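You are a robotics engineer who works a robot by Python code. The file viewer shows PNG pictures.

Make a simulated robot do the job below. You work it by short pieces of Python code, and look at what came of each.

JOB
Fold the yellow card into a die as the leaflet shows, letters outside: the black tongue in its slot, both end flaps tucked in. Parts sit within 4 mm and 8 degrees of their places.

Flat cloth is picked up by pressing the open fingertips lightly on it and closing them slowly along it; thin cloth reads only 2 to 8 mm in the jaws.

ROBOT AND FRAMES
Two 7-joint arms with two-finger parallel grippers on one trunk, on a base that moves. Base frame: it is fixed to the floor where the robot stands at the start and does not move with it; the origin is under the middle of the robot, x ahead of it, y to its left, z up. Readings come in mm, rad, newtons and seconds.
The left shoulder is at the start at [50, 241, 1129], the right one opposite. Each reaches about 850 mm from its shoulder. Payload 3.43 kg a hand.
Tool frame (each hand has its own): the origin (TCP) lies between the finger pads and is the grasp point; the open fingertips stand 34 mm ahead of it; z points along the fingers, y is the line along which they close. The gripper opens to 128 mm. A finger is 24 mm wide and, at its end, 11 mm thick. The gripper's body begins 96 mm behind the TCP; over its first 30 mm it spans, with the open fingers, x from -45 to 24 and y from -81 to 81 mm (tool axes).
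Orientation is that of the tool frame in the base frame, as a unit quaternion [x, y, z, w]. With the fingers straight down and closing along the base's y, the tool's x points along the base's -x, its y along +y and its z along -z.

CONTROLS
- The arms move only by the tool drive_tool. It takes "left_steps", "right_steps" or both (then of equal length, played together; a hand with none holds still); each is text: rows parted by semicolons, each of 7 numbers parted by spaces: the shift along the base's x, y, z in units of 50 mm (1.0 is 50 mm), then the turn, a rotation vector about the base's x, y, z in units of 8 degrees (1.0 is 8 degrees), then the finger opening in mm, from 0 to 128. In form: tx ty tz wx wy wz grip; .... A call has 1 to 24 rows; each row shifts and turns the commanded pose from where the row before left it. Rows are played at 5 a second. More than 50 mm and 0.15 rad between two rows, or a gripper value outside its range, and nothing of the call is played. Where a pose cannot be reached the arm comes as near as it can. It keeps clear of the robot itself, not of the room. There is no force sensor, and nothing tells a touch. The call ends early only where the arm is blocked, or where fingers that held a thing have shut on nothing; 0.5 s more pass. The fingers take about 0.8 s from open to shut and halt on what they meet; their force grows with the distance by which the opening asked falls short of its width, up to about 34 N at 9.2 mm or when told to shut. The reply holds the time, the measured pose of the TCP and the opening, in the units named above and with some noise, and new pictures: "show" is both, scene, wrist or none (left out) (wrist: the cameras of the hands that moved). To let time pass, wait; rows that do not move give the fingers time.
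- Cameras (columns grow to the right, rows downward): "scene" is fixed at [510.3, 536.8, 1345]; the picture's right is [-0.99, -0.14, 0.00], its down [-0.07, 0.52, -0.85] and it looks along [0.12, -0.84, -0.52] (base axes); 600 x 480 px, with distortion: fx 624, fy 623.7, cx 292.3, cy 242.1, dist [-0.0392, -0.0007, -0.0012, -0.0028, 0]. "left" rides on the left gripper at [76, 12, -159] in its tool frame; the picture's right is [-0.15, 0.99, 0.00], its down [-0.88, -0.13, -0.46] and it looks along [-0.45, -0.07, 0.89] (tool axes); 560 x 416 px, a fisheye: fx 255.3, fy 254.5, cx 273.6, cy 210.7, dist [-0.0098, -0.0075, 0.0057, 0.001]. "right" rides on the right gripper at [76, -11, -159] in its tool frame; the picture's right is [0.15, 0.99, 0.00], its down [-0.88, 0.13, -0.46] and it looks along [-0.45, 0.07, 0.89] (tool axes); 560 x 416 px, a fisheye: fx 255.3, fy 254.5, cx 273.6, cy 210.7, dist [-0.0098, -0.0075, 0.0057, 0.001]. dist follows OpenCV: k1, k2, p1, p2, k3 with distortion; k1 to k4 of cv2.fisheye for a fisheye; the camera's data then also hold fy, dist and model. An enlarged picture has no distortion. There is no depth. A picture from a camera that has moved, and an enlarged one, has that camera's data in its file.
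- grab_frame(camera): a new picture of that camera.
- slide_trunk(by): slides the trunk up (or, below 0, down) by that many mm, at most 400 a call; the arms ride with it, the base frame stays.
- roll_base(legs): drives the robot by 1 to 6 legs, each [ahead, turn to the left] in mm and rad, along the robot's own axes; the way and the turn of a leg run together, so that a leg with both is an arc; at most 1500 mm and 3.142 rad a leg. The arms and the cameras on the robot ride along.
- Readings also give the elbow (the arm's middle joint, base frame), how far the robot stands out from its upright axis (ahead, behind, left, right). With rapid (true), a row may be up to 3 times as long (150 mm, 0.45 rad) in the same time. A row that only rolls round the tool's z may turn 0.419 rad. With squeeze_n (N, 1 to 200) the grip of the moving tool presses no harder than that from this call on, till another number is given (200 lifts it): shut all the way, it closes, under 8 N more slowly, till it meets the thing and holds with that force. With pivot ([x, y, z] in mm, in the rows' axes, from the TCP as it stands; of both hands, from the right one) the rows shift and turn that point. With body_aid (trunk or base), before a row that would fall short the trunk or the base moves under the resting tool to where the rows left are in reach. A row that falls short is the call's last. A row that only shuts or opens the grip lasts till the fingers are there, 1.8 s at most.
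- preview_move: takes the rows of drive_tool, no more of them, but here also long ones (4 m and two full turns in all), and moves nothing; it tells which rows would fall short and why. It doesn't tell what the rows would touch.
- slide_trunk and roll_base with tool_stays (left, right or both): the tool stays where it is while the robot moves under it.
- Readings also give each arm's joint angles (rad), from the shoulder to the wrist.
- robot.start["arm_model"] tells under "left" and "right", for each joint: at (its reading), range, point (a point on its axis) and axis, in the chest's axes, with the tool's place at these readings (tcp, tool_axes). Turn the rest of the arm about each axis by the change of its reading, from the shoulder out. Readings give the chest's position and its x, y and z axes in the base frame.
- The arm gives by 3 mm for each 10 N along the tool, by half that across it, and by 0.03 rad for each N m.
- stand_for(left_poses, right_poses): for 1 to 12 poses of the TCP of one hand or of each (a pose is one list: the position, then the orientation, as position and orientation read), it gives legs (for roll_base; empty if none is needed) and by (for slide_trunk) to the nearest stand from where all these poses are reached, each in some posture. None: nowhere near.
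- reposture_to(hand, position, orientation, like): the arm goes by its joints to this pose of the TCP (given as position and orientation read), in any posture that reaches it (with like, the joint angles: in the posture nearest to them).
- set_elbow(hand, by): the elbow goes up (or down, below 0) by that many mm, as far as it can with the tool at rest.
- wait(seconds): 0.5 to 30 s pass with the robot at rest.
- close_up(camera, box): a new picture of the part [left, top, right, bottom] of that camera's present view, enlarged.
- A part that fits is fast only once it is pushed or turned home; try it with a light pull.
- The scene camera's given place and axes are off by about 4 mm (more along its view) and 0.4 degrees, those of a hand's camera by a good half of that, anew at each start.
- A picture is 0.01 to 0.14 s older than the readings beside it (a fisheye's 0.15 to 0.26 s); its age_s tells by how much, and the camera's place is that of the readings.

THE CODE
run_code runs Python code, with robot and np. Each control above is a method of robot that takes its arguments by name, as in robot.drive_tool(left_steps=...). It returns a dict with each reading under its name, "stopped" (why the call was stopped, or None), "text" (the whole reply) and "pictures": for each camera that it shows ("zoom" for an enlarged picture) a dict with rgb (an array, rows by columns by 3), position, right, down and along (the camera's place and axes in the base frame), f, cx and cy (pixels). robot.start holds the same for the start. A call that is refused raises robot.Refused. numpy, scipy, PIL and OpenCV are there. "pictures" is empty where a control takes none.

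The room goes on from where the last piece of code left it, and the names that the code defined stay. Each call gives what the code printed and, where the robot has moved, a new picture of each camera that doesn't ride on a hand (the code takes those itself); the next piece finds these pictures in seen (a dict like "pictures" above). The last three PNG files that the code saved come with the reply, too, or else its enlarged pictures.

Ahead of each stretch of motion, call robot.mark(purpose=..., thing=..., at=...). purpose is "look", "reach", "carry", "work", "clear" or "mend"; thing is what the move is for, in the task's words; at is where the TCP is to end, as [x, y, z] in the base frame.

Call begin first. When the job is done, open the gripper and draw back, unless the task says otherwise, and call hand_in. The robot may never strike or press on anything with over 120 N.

Request:
begin()

```text
The code runs in /workdir/runs/start0.
t: 0.0
left_position: [371.8, 20.7, 1075.3]
left_orientation: [-0.001, 1.0, 0.001, 0.0]
left_gripper_width: 127.8
left_joint angles: [1.993, 0.3, -1.468, 1.714, -1.133, 1.728, -1.67]
left_elbow: [326.5, 313.4, 1256.3]
right_position: [370.6, -237.1, 1002.1]
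right_orientation: [0.0, 1.0, 0.0, 0.001]
right_gripper_width: 128.2
right_joint angles: [1.646, 0.993, -1.276, 2.098, -1.349, 1.857, -1.997]
right_elbow: [236.4, -488.8, 1147.9]
trunk travel left (down, up): [-300.0, 101.0]
robot x, y, heading: [-3.3, 4.4, -0.005]
stands out: [417.0, 280.0, 368.0, 556.0]
chest position: [-0.3, 0.5, 1129.0]
chest axes: [[1.0, 0.0, 0.0], [0.0, 1.0, 0.0], [0.0, 0.0, 1.0]]
at 0 s; pictures: scene
```

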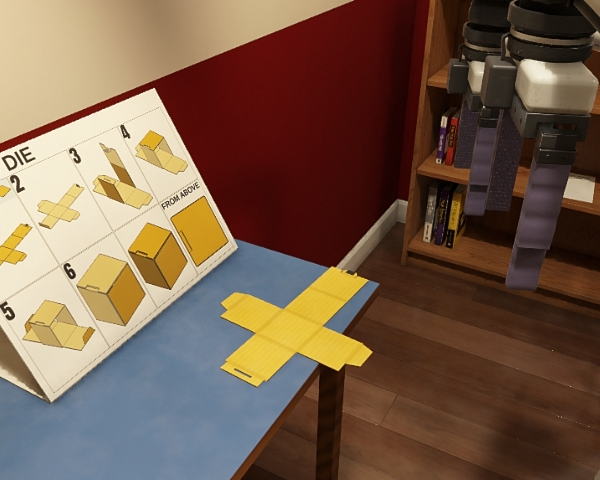

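```python
from PIL import Image
import cv2, json
def save(p,name):
    Image.fromarray(p['rgb']).save(name)
print(robot.start.keys())
print(robot.start['arm_model'])
r=robot.close_up(camera='scene',box=[0,80,240,272]); save(r['pictures']['zoom'],'a.png')
print({k:v for k,v in r['pictures']['zoom'].items() if k!='rgb'}, r['pictures']['zoom']['rgb'].shape)
r=robot.close_up(camera='scene',box=[0,200,250,400]); save(r['pictures']['zoom'],'b.png')
r=robot.close_up(camera='scene',box=[205,250,385,394]); save(r['pictures']['zoom'],'c.png')
```

```text
dict_keys(['stopped', 'text', 't', 'left_position', 'left_orientation', 'left_gripper_width', 'left_joint angles', 'left_elbow', 'right_position', 'right_orientation', 'right_gripper_width', 'right_joint angles', 'right_elbow', 'trunk travel left (down, up)', 'robot x, y, heading', 'stands out', 'chest position', 'chest axes', 'pictures', 'arm_model'])
{'left': {'at': [1.99334, 0.29967, -1.46747, 1.71409, -1.13342, 1.72718, -1.66993], 'range': [[-1.15192, 2.96706], [-0.40143, 2.56563], [-2.56563, 2.56563], [0.03491, 2.51327], [-2.86234, 2.86234], [-2.00713, 2.00713], [-3.00197, 3.00197]], 'point': [[50.0, 176.8, 0.0], [50.0, 241.2, 0.0], [131.0, 268.6, 36.4], [324.6, 313.7, 125.7], [352.0, 222.4, 149.1], [372.1, 22.0, 181.0], [372.2, 21.9, 126.0]], 'axis': [[0.0, -1.0, 0.0], [-0.41, 0.0, 0.9121], [-0.8714, -0.2952, -0.3918], [0.4356, -0.0986, -0.8947], [-0.0987, 0.9828, -0.1563], [0.995, 0.0999, 0.0], [-0.0001, 0.0006, 1.0]], 'slides': [False, False, False, False, False, False, False], 'tcp': [372.2, 21.8, -55.0], 'tool_axes': [[-1.0, -0.001, -0.0001], [-0.001, 1.0, -0.0006], [0.0001, -0.0006, -1.0]]}, 'right': {'at': [1.64637, 0.99222, -1.27653, 2.09806, -1.34844, 1.85651, -1.99753], 'range': [[-1.15192, 2.96706], [-0.40143, 2.56563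], [-2.56563, 2.56563], [0.03491, 2.51327], [-2.86234, 2.86234], [-2.00713, 2.00713], [-3.00197, 3.00197]], 'point': [[50.0, -176.7, 0.0], [50.0, -241.1, 0.0], [100.7, -319.0, 3.8], [234.6, -490.2, 19.8], [289.9, -415.6, 51.0], [371.0, -237.4, 108.4], [371.0, -237.4, 53.4]], 'axis': [[0.0, -1.0, 0.0], [0.0754, 0.0, -0.9972], [0.5452, -0.8373, 0.0412], [-0.3144, -0.1586, 0.936], [0.3972, 0.8735, 0.2814], [-0.9103, 0.4139, 0.0], [-0.0001, -0.0003, -1.0]], 'slides': [False, False, False, False, False, False, False], 'tcp': [370.9, -237.5, -127.6], 'tool_axes': [[-1.0, 0.0001, 0.0001], [0.0001, 1.0, -0.0003], [-0.0001, -0.0003, -1.0]]}}
{'position': array([ 510.3,  536.8, 1345. ]), 'right': array([-0.9907, -0.1358,  0.    ]), 'down': array([-0.0709,  0.5172, -0.8529]), 'along': array([ 0.1158, -0.845 , -0.5221]), 'f': 1543.8, 'cx': 728.4, 'cy': 403.8, 'age_s': 0.035} (479, 600, 3)
at 0 s; pictures: a.png, b.png, c.png
```

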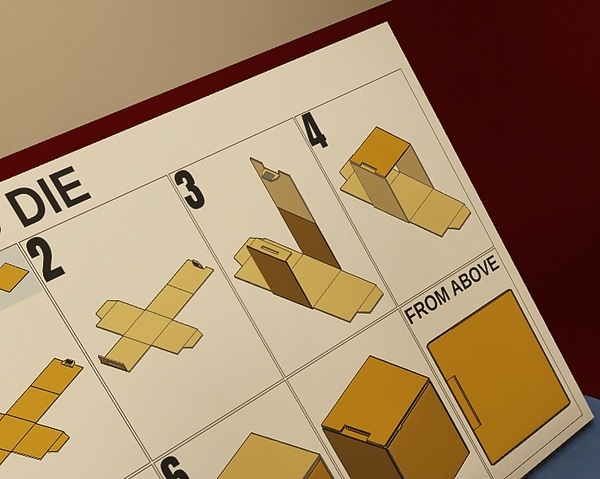

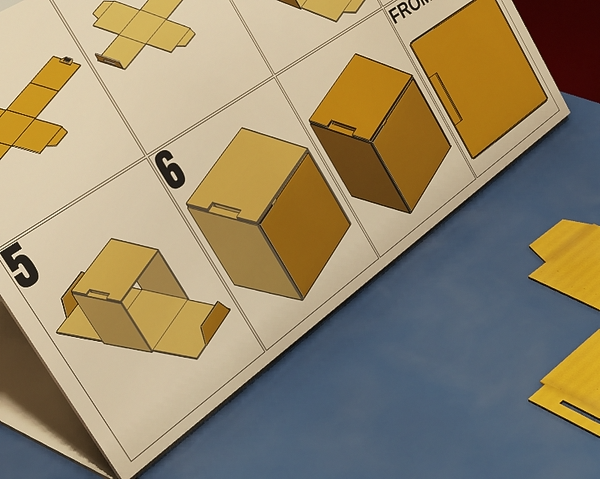

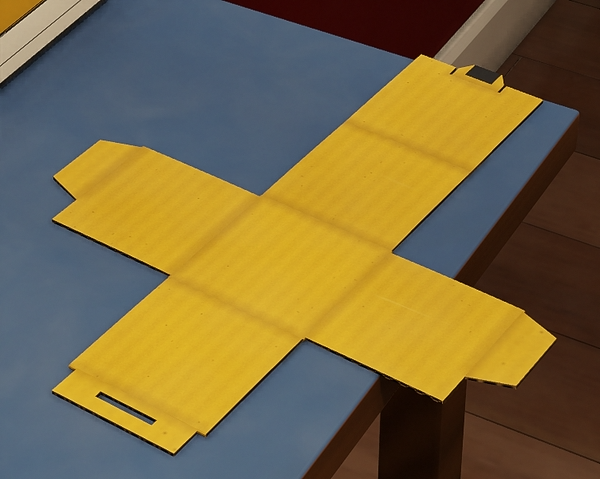

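```python
def zoom(cam,box,name):
    r=robot.close_up(camera=cam,box=box); p=r['pictures']['zoom']; save(p,name); return p
zoom('scene',[80,135,170,215],'a.png')
zoom('scene',[120,115,200,185],'b.png')
zoom('scene',[20,170,100,240],'c.png')
```

```text
at 0 s; pictures: a.png, b.png, c.png
```

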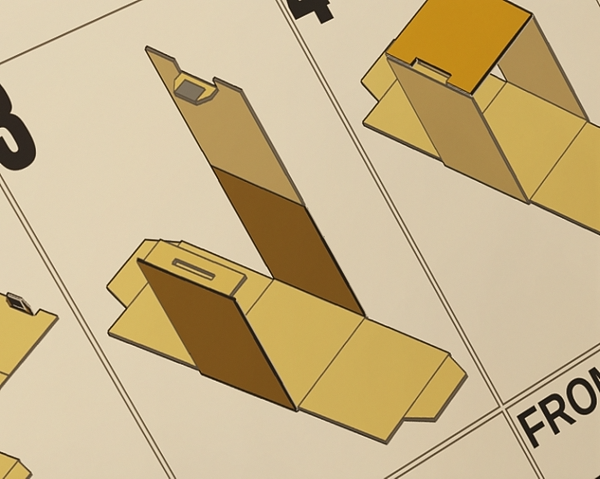

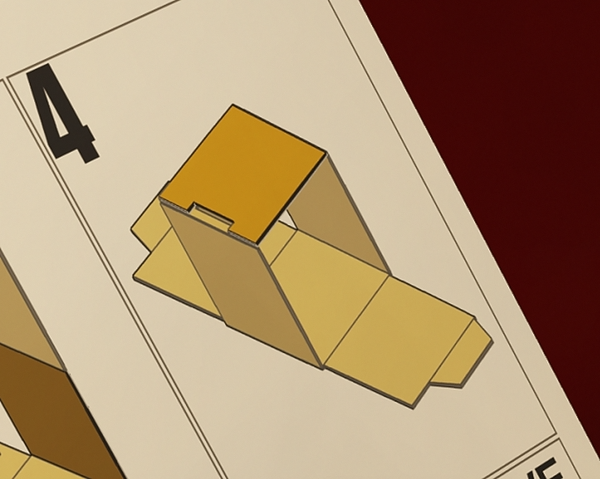

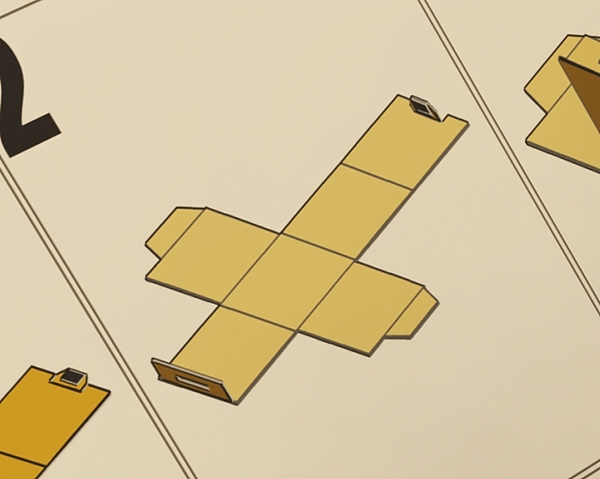

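```python
zoom('scene',[10,285,110,365],'a.png')
zoom('scene',[65,245,165,335],'b.png')
zoom('scene',[120,185,240,295],'c.png')
```

```text
at 0 s; pictures: a.png, b.png, c.png
```

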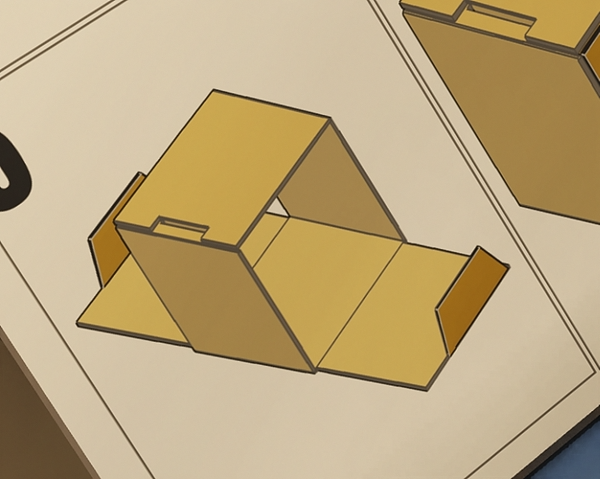

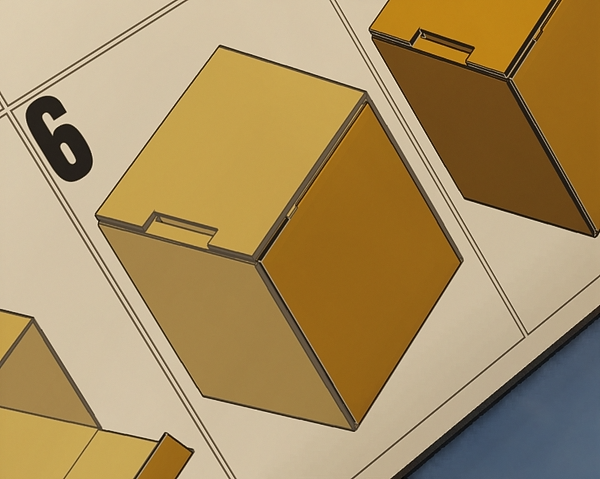

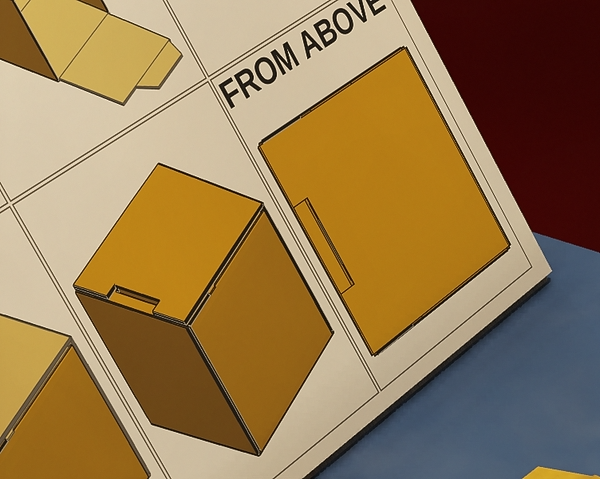

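```python
zoom('scene',[0,170,80,280],'a.png')
L=robot.grab_frame(camera='left')['pictures']['left']; save(L,'b.png')
R=robot.grab_frame(camera='right')['pictures']['right']; save(R,'c.png')
print({k:v for k,v in L.items() if k!='rgb'})
print({k:v for k,v in R.items() if k!='rgb'})
print({k:v for k,v in robot.start['pictures']['scene'].items() if k!='rgb'})
```

```text
{'position': array([ 296.5,   33.9, 1233.9]), 'right': array([0.1453, 0.9894, 0.0014]), 'down': array([ 0.8804, -0.1299,  0.4561]), 'along': array([ 0.4514, -0.065 , -0.8899]), 'f': 255.3, 'cx': 273.6, 'cy': 210.7, 'fy': 254.5, 'dist': array([-0.0098, -0.0075,  0.0057,  0.001 ]), 'model': 'fisheye', 'age_s': 0.189}
{'position': array([ 295.2, -249.6, 1160.6]), 'right': array([-1.469e-01,  9.891e-01,  7.000e-04]), 'down': array([0.8809, 0.1304, 0.4549]), 'along': array([ 0.4499,  0.0674, -0.8905]), 'f': 255.3, 'cx': 273.6, 'cy': 210.7, 'fy': 254.5, 'dist': array([-0.0098, -0.0075,  0.0057,  0.001 ]), 'model': 'fisheye', 'age_s': 0.238}
{'position': array([ 510.3,  536.8, 1345. ]), 'right': array([-0.9907, -0.1358,  0.    ]), 'down': array([-0.0709,  0.5172, -0.8529]), 'along': array([ 0.1158, -0.845 , -0.5221]), 'f': 624.0, 'cx': 292.3, 'cy': 242.1, 'fy': 623.7, 'dist': array([-0.0392, -0.0007, -0.0012, -0.0028,  0.    ]), 'model': 'radial', 'age_s': 0.035}
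at 0 s; pictures: a.png, b.png, c.png
```

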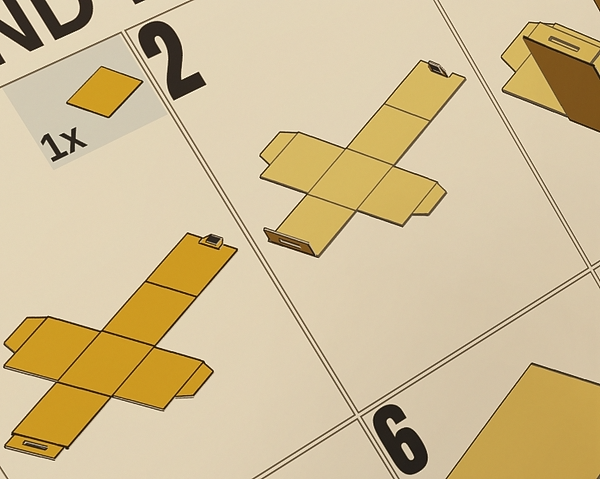

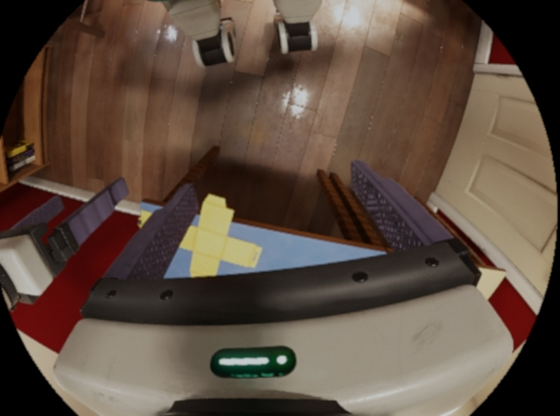

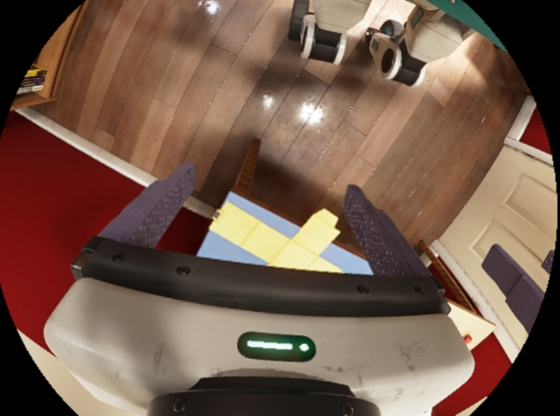

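```python
ZL=zoom('left',[130,170,290,290],'a.png')
ZR=zoom('right',[195,170,355,290],'b.png')
ZS=zoom('scene',[205,250,385,394],'c.png')
for z in (ZL,ZR,ZS): print({k:v for k,v in z.items() if k!='rgb'}, z['rgb'].shape)
```

```text
{'position': array([ 296.5,   33.9, 1233.9]), 'right': array([0.1453, 0.9894, 0.0014]), 'down': array([ 0.8804, -0.1299,  0.4561]), 'along': array([ 0.4514, -0.065 , -0.8899]), 'f': 771.0, 'cx': 508.5, 'cy': 209.1, 'age_s': 0.189} (560, 560, 3)
{'position': array([ 295.2, -249.6, 1160.6]), 'right': array([-1.469e-01,  9.891e-01,  7.000e-04]), 'down': array([0.8809, 0.1304, 0.4549]), 'along': array([ 0.4499,  0.0674, -0.8905]), 'f': 832.4, 'cx': 274.5, 'cy': 210.1, 'age_s': 0.238} (560, 560, 3)
{'position': array([ 510.3,  536.8, 1345. ]), 'right': array([-0.9907, -0.1358,  0.    ]), 'down': array([-0.0709,  0.5172, -0.8529]), 'along': array([ 0.1158, -0.845 , -0.5221]), 'f': 2062.0, 'cx': 290.2, 'cy': -26.2, 'age_s': 0.035} (479, 600, 3)
at 0 s; pictures: a.png, b.png, c.png
```

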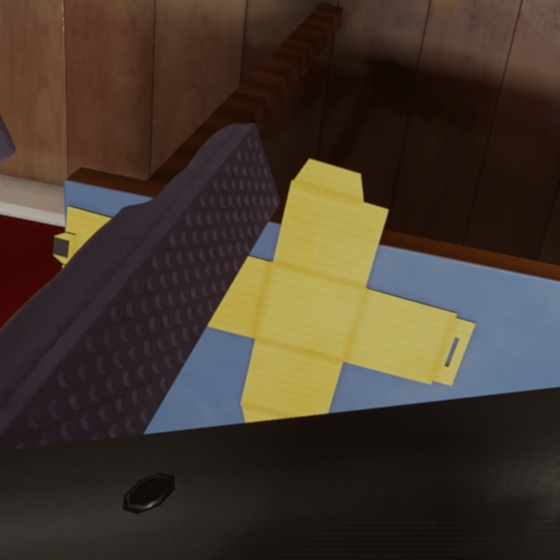

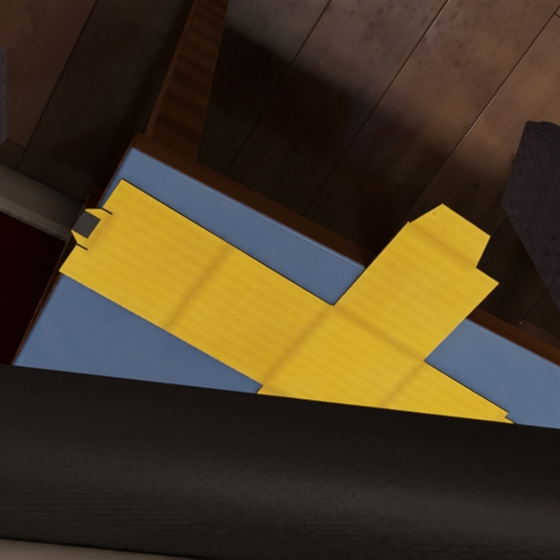

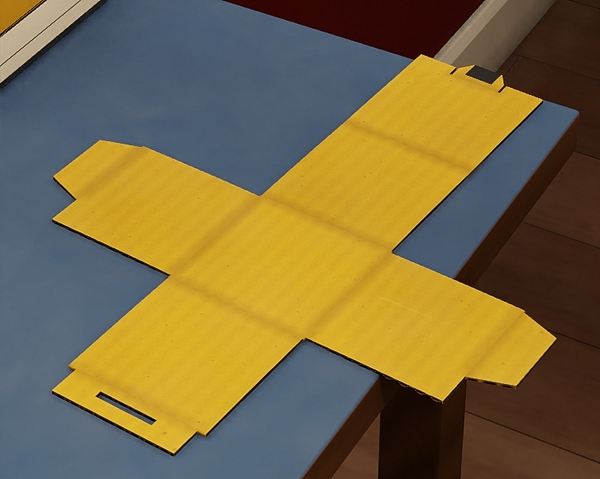

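```python
np.set_printoptions(precision=1,suppress=True,linewidth=150)
def ray(p,uv):
    u,v=uv
    fy=p.get('fy',p['f'])
    if p.get('model')=='fisheye':
        K=np.array([[p['f'],0,p['cx']],[0,fy,p['cy']],[0,0,1]])
        x,y=cv2.fisheye.undistortPoints(np.array([[[u,v]]],float),K,np.array(p['dist']))[0,0]
    elif p.get('model')=='radial':
        K=np.array([[p['f'],0,p['cx']],[0,fy,p['cy']],[0,0,1]])
        x,y=cv2.undistortPoints(np.array([[[u,v]]],float),K,np.array(p['dist']))[0,0]
    else:
        x=(u-p['cx'])/p['f']; y=(v-p['cy'])/fy
    d=x*np.array(p['right'])+y*np.array(p['down'])+np.array(p['along'])
    return np.array(p['position'],float), d/np.linalg.norm(d)
def proj(p,P):
    P=np.atleast_2d(P)-p['position']
    c=np.stack([P@p['right'],P@p['down'],P@p['along']],1)
    fy=p.get('fy',p['f'])
    K=np.array([[p['f'],0,p['cx']],[0,fy,p['cy']],[0,0,1]])
    if p.get('model')=='fisheye':
        return cv2.fisheye.projectPoints(c[None].astype(float),np.zeros(3),np.zeros(3),K,np.array(p['dist']))[0][0]
    if p.get('model')=='radial':
        return cv2.projectPoints(c.astype(float),np.zeros(3),np.zeros(3),K,np.array(p['dist']))[0][:,0]
    return np.stack([c[:,0]/c[:,2]*p['f']+p['cx'],c[:,1]/c[:,2]*fy+p['cy']],1)
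def tri(obs):
    A=np.zeros((3,3));b=np.zeros(3);rs=[]
    for p,uv in obs:
        o,d=ray(p,uv);M=np.eye(3)-np.outer(d,d);A+=M;b+=M@o;rs.append((o,M))
    X=np.linalg.solve(A,b)
    return X,[round(float(np.linalg.norm(M@(X-o))),1) for o,M in rs]
def onz(p,uv,z):
    o,d=ray(p,uv);return o+d*(z-o[2])/d[2]
pts={'nf_t':[(ZS,(556,338)),(ZL,(309,158)),(ZR,(443,204))],
'nf_s':[(ZS,(516,386)),(ZL,(360,173)),(ZR,(490,236))],
'ne_s':[(ZS,(443,401)),(ZL,(388,210)),(ZR,(498,283))],
'i_ns':[(ZS,(305,338)),(ZL,(368,288)),(ZR,(424,360))],
'i_nt':[(ZS,(392,251)),(ZL,(272,262)),(ZR,(335,305))],
'i_ft':[(ZS,(260,195)),(ZL,(254,338)),(ZR,(262,388))],
'i_fs':[(ZS,(170,274)),(ZL,(343,362))],
'lid_n':[(ZS,(542,100)),(ZL,(68,207)),(ZR,(122,180))],
'lid_f':[(ZS,(421,55)),(ZR,(59,271))],
'sf_n':[(ZS,(174,454)),(ZL,(475,323))],
'sf_f':[(ZS,(52,391)),(ZL,(452,385))],
'tab':[(ZS,(579,111)),(ZL,(65,181)),(ZR,(133,148))]}
for k,o in pts.items(): print(k,*tri(o))
```

```text
nf_t [ 483.9 -130.   758.5] [6.4, 4.1, 2.4]
nf_s [499.6 -99.  757.9] [6.1, 4.0, 2.3]
ne_s [529.1 -86.2 757.9] [5.6, 3.3, 2.7]
i_ns [ 589.6 -115.2  757.7] [6.1, 3.4, 3.5]
i_nt [ 557.8 -176.6  759. ] [6.5, 2.9, 3.6]
i_ft [ 622.6 -209.8  758.2] [6.0, 3.7, 2.3]
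i_fs [ 654.7 -149.   758.9] [4.4, 4.4]
lid_n [ 495.3 -303.7  758.7] [6.6, 3.6, 3.0]
lid_f [ 559.2 -335.6  759.4] [4.9, 4.9]
sf_n [632.8 -41.5 759.5] [4.2, 4.2]
sf_f [688.5 -69.2 759.8] [4.2, 4.2]
tab [ 476.8 -299.3  756.9] [6.7, 3.8, 3.0]
at 0 s; pictures: none, as the robot has not moved
```

```python
S1=zoom('scene',[290,250,390,330],'a.png')
S2=zoom('scene',[205,315,305,395],'b.png')
S3=zoom('scene',[285,305,385,385],'c.png')
S4=robot.close_up(camera='scene',box=[210,280,310,360])['pictures']['zoom']
```

```text
at 0 s; pictures: a.png, b.png, c.png
```

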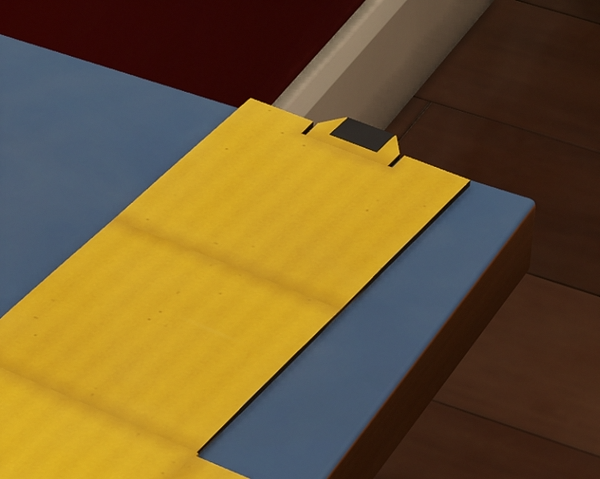

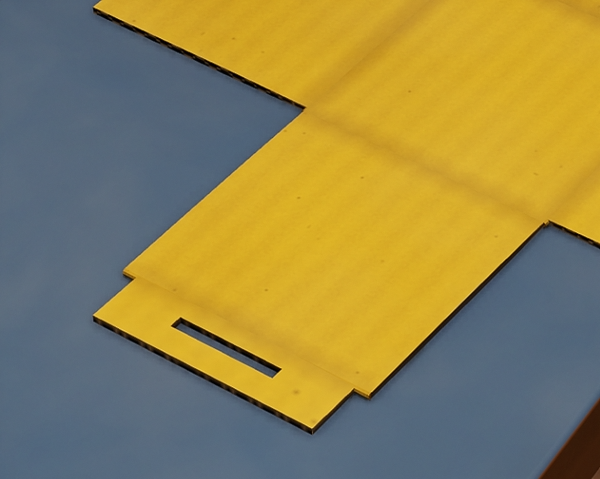

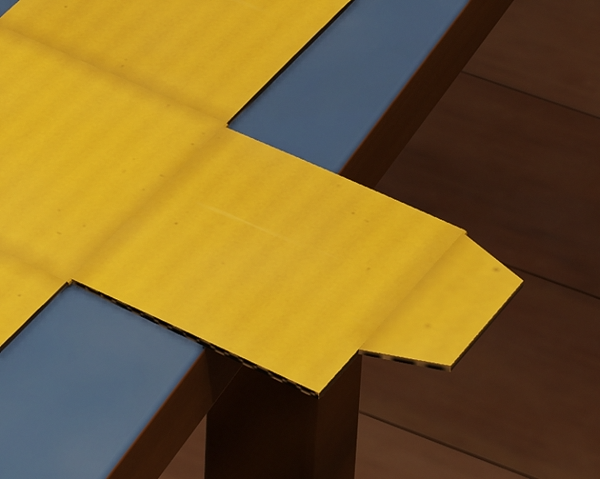

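```python
def rect(ps,O,eu,ev,ur,vr,s=5,grid=10):
    us=np.arange(ur[0],ur[1],1/s);vs=np.arange(vr[1],vr[0],-1/s)
    U,V=np.meshgrid(us,vs)
    P=O+U.reshape(-1,1)*eu+V.reshape(-1,1)*ev
    out=np.zeros(U.shape+(3,),np.uint8)
    for p in ps:
        uv=proj(p,P).reshape(U.shape+(2,)).astype(np.float32)
        h,w=p['rgb'].shape[:2]
        m=(uv[...,0]>=0)&(uv[...,0]<w-1)&(uv[...,1]>=0)&(uv[...,1]<h-1)
        im=cv2.remap(np.ascontiguousarray(p['rgb']),uv[...,0],uv[...,1],cv2.INTER_CUBIC)
        out[m]=im[m]
    if grid:
        ov=out.copy()
        for u in range(int(np.ceil(ur[0]/grid)*grid),int(ur[1]),grid):
            x=int(round((u-ur[0])*s));cv2.line(ov,(x,0),(x,out.shape[0]),(255,255,255),1)
        for v in range(int(np.ceil(vr[0]/grid)*grid),int(vr[1]),grid):
            y=int(round((vr[1]-v)*s));cv2.line(ov,(0,y),(out.shape[1],y),(255,255,255),1)
        out=cv2.addWeighted(out,0.75,ov,0.25,0)
        for u in range(int(np.ceil(ur[0]/grid)*grid),int(ur[1]),grid):
            x=int(round((u-ur[0])*s));cv2.putText(out,str(u),(x+1,10),0,0.33,(255,255,255),1)
        for v in range(int(np.ceil(vr[0]/grid)*grid),int(vr[1]),grid):
            y=int(round((vr[1]-v)*s));cv2.putText(out,str(v),(0,y-1),0,0.33,(255,255,255),1)
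    return out
Z0=758.5
c4=[onz(ZS,q,Z0) for q in [(305,338),(392,251),(260,195),(170,274)]]
Os=np.mean(c4,0)
a=onz(ZS,(542,100),Z0)+onz(ZS,(421,55),Z0)-onz(ZS,(174,454),Z0)-onz(ZS,(52,391),Z0)
eus=a/np.linalg.norm(a); evs=np.cross([0,0,1],eus)
print(Os,np.degrees(np.arctan2(eus[1],eus[0])))
Image.fromarray(rect([ZS,S1,S2,S3,S4],Os,eus,evs,(-135,205),(-140,140),s=4)).save('a.png')
Image.fromarray(rect([ZS,S1],Os,eus,evs,(130,205),(-45,45),s=10,grid=5)).save('b.png')
Image.fromarray(rect([ZS,S2],Os,eus,evs,(-135,-60),(-45,45),s=10,grid=5)).save('c.png')
```

```text
[ 610.8 -168.8  758.5] -116.51247220067128
at 0 s; pictures: a.png, b.png, c.png
```

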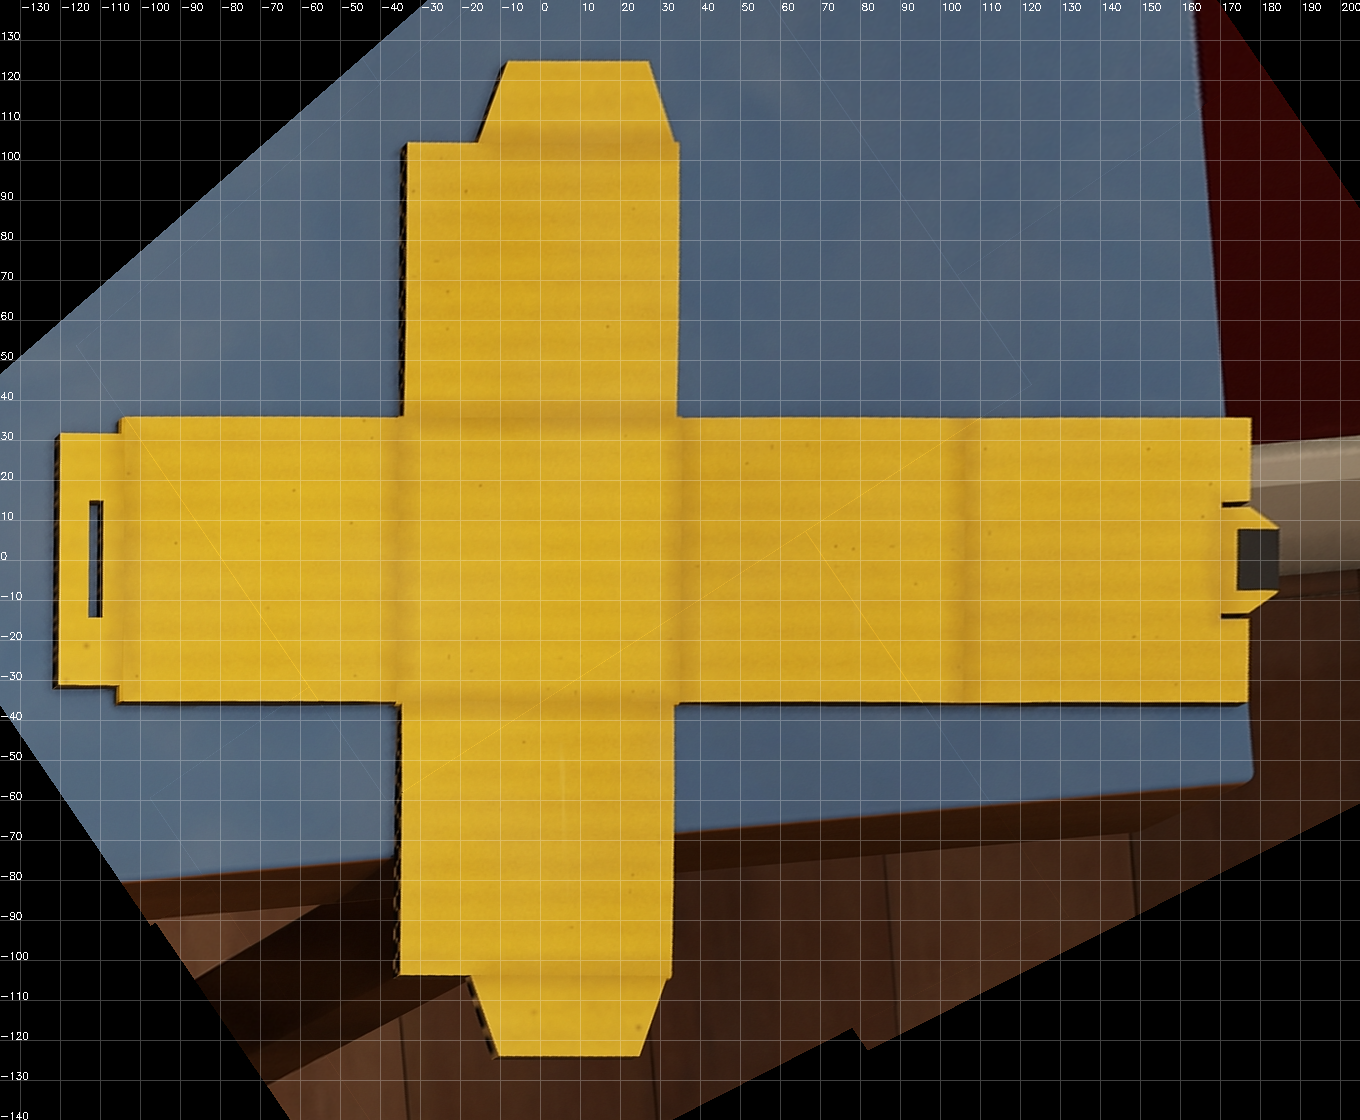

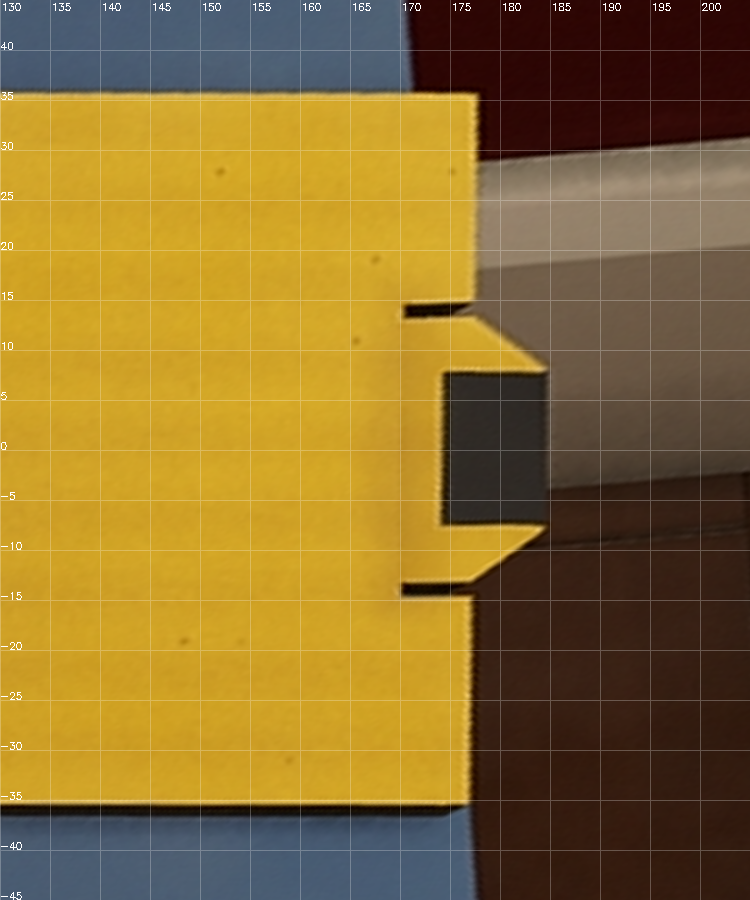

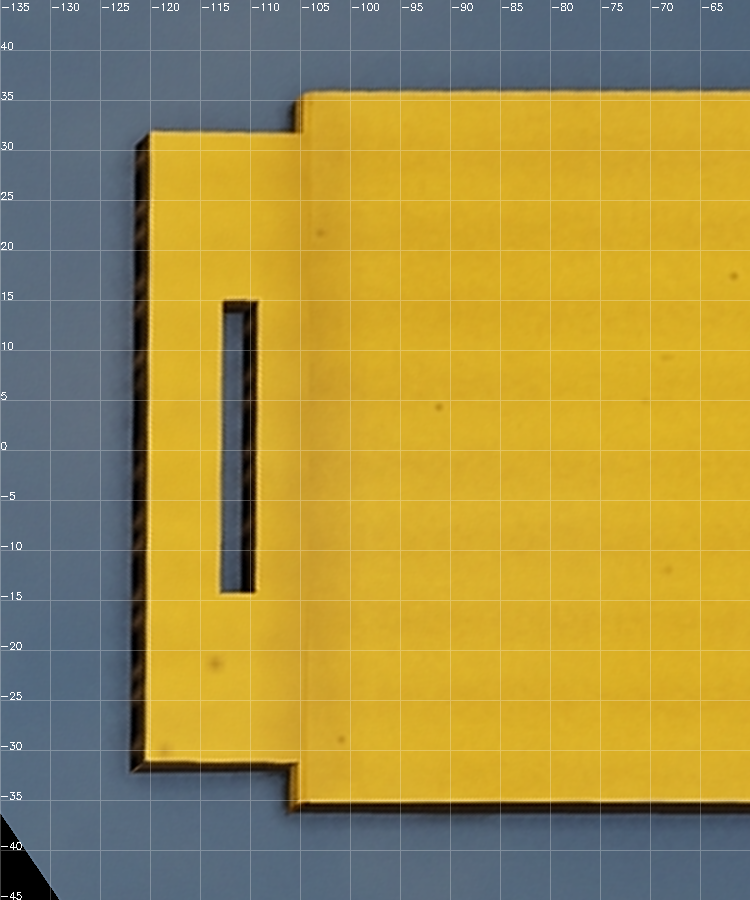

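```python
F1=zoom('scene',[440,90,600,300],'a.png')
F2=zoom('left',[0,150,160,310],'b.png')
F3=zoom('right',[440,210,560,330],'c.png')
```

```text
at 0 s; pictures: a.png, b.png, c.png
```

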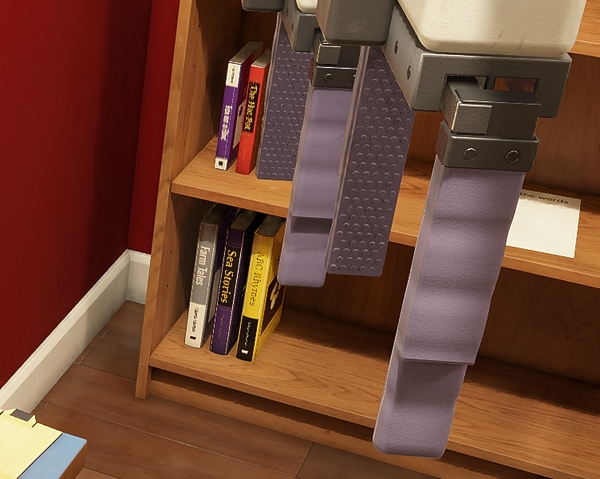

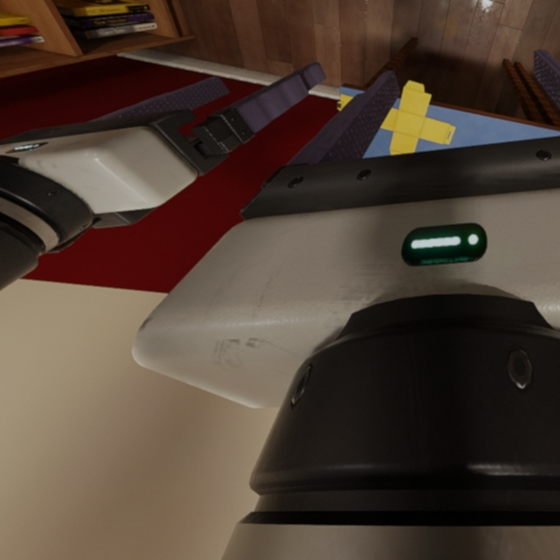

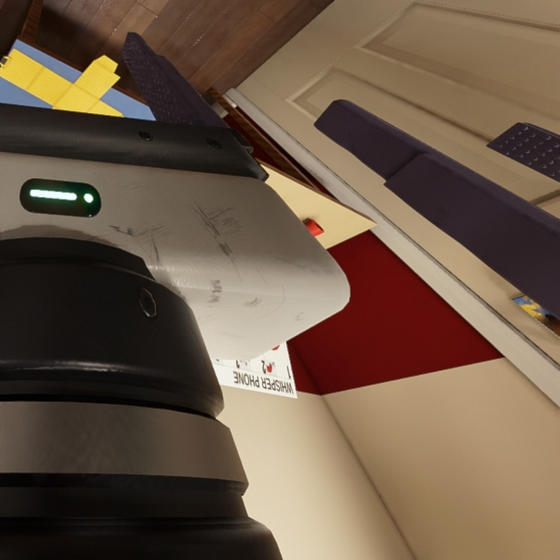

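```python
from scipy.spatial.transform import Rotation as Rot, Slerp
st=robot.start
def pose(r,h): return np.array(r[h+'_position'],float), Rot.from_quat(r[h+'_orientation']).as_matrix()
pL,RL=pose(st,'left'); pR,RR=pose(st,'right')
A1=robot.close_up(camera='left',box=[340,145,490,295])['pictures']['zoom']
A2=robot.close_up(camera='left',box=[70,170,220,320])['pictures']['zoom']
Image.fromarray(rect([A1,A2],pL+12*RL[:,0],RL[:,1],RL[:,2],(-110,110),(-110,50),s=5)).save('a.png')
B1=robot.close_up(camera='right',box=[320,170,470,320])['pictures']['zoom']
B2=robot.close_up(camera='right',box=[60,145,210,295])['pictures']['zoom']
Image.fromarray(rect([B1,B2],pR+12*RR[:,0],RR[:,1],RR[:,2],(-110,110),(-110,50),s=5)).save('b.png')
Image.fromarray(rect([F1],pL-64*RL[:,1],RL[:,0],-RL[:,2],(-60,60),(-50,120),s=5)).save('c.png')
```

```text
at 0 s; pictures: a.png, b.png, c.png
```

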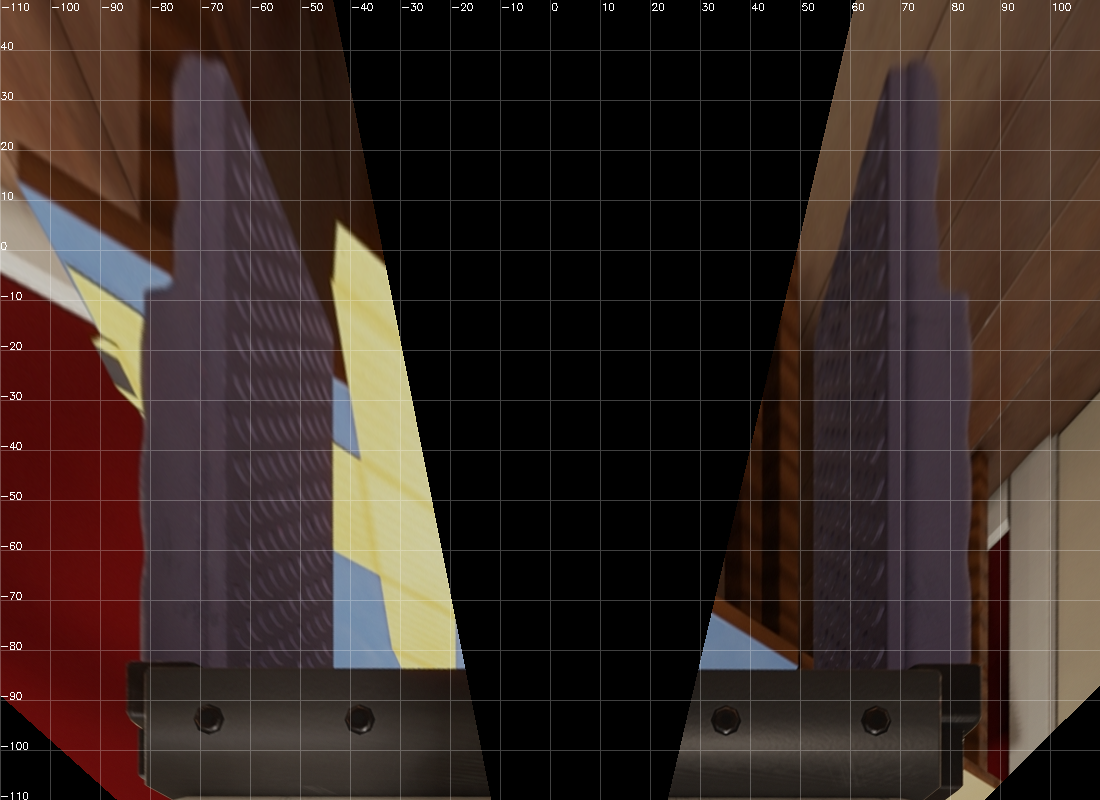

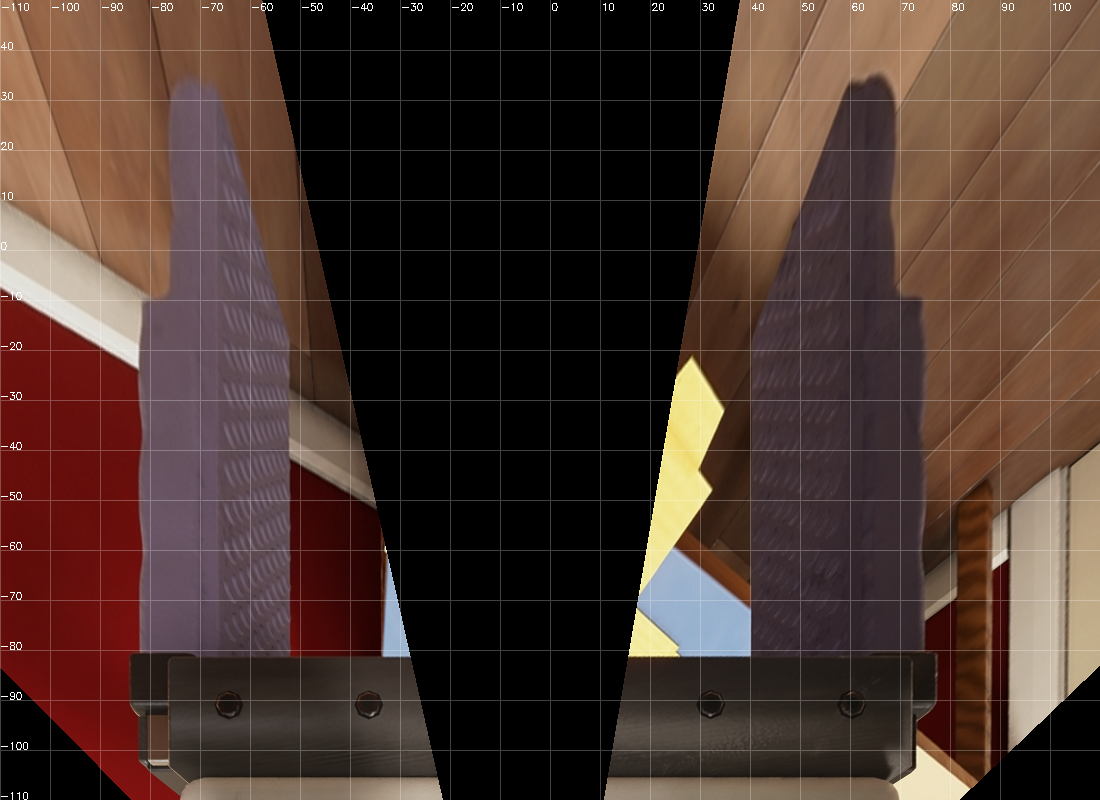

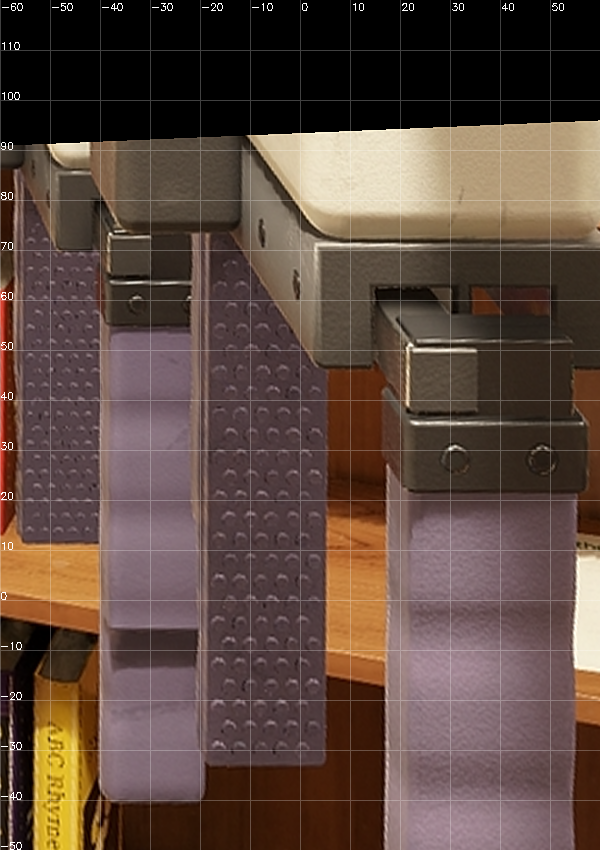

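```python
r=robot.grab_frame(camera='left'); print(r['text']); print(r.keys())
for i in range(4):
    r=robot.grab_frame(camera='left'); p=r['pictures']['left']; print(p['position'],np.round(p['along'],5).tolist(),np.round(p['right'],5).tolist())
r=robot.preview_move(left_steps='0 0 -1 0 0 0 128'); print(r)
C1=zoom('scene',[460,195,560,295],'a.png')
C2=zoom('scene',[470,90,600,180],'b.png')
print(C1['rgb'].shape,C1['f'],C2['f'])
```

```text
taken
dict_keys(['stopped', 'text', 'taken', 'pictures'])
[ 296.5   33.9 1233.9] [0.4514, -0.065, -0.8899] [0.1453, 0.9894, 0.0014]
[ 296.5   33.9 1233.9] [0.4514, -0.065, -0.8899] [0.1453, 0.9894, 0.0014]
[ 296.5   33.9 1233.9] [0.4514, -0.065, -0.8899] [0.1453, 0.9894, 0.0014]
[ 296.5   33.9 1233.9] [0.4514, -0.065, -0.8899] [0.1453, 0.9894, 0.0014]
{'stopped': None, 'text': 'every row is in reach', 'every row is in reach': '', 'pictures': {}}
(479, 600, 3) 2954.4 2793.3
at 0 s; pictures: scene, a.png, b.png
```

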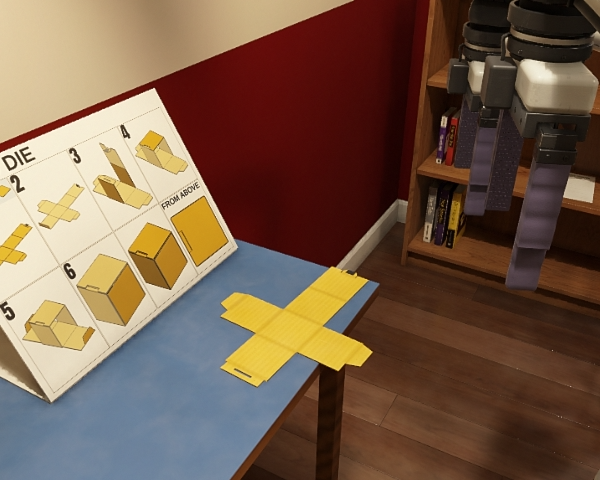

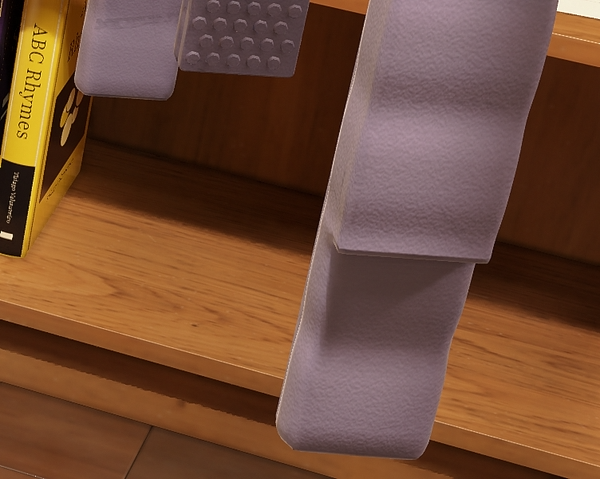

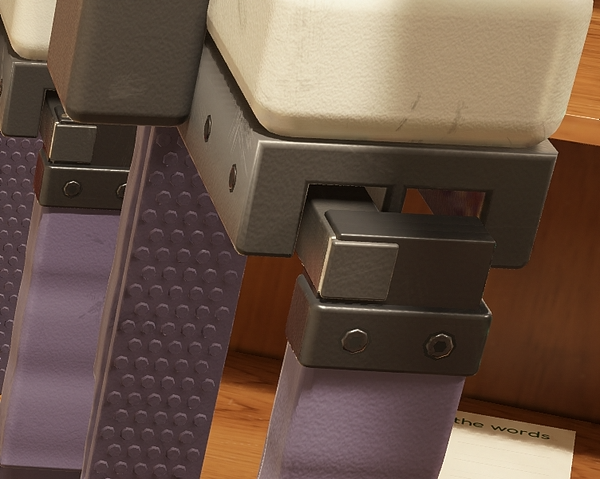

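```python
def zp(cam,box): return robot.close_up(camera=cam,box=[int(b) for b in box])['pictures']['zoom']
def camR(p): 
    M=np.stack([p['right'],p['down'],p['along']],1); U,_,Vt=np.linalg.svd(M); return U@Vt
# nominal mounts from start
am=st['arm_model']
for h,p in (('left',L),('right',R)):
    P,Rm=pose(st,h); Rt=np.array(am[h]['tool_axes']).T
    print(h,np.round(Rm.T@(p['position']-P),2).tolist(),np.round(Rt.T@(p['position']-np.array(am[h]['tcp'])-np.array([0,0,1129.])),2).tolist())
    print(np.round(Rt.T@camR(p),4).T.tolist())
TL1=zp('left',[330,150,430,250]);TL2=zp('left',[120,175,220,275]);TR1=zp('right',[325,175,425,275]);TR2=zp('right',[115,150,215,250])
def draw(p,segs,col=(255,0,0),im=None):
    im=np.ascontiguousarray(p['rgb']).copy() if im is None else im
    for a,b in segs:
        q=proj(p,np.linspace(a,b,8))
        cv2.polylines(im,[np.round(q*16).astype(np.int32)],False,col,1,cv2.LINE_AA,4)
    return im
def padsegs(P,Rm,w):
    S=[]
    for s in (1,-1):
        c=[(12,s*w/2,-80),(12,s*w/2,34),(-12,s*w/2,34),(-12,s*w/2,-80)]
        c=[P+Rm@np.array(x) for x in c]; S+=[(c[i],c[i+1]) for i in range(3)]
    return S
ims=[draw(t,padsegs(pL,RL,128)) for t in (TL2,TL1)]; ims2=[draw(t,padsegs(pR,RR,128)) for t in (TR2,TR1)]
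Image.fromarray(np.vstack([np.hstack(ims),np.hstack(ims2)])).save('a.png')
```

```text
left [75.27, 13.67, -158.57] [75.67, 12.08, -159.91]
[[-0.1463, 0.9892, -0.002], [-0.8803, -0.1311, -0.4559], [-0.4513, -0.0649, 0.89]]
right [75.08, -12.5, -158.65] [75.71, -12.16, -159.19]
[[0.1469, 0.9891, -0.001], [-0.8809, 0.1304, -0.4551], [-0.45, 0.0677, 0.8905]]
at 0 s; pictures: a.png
```

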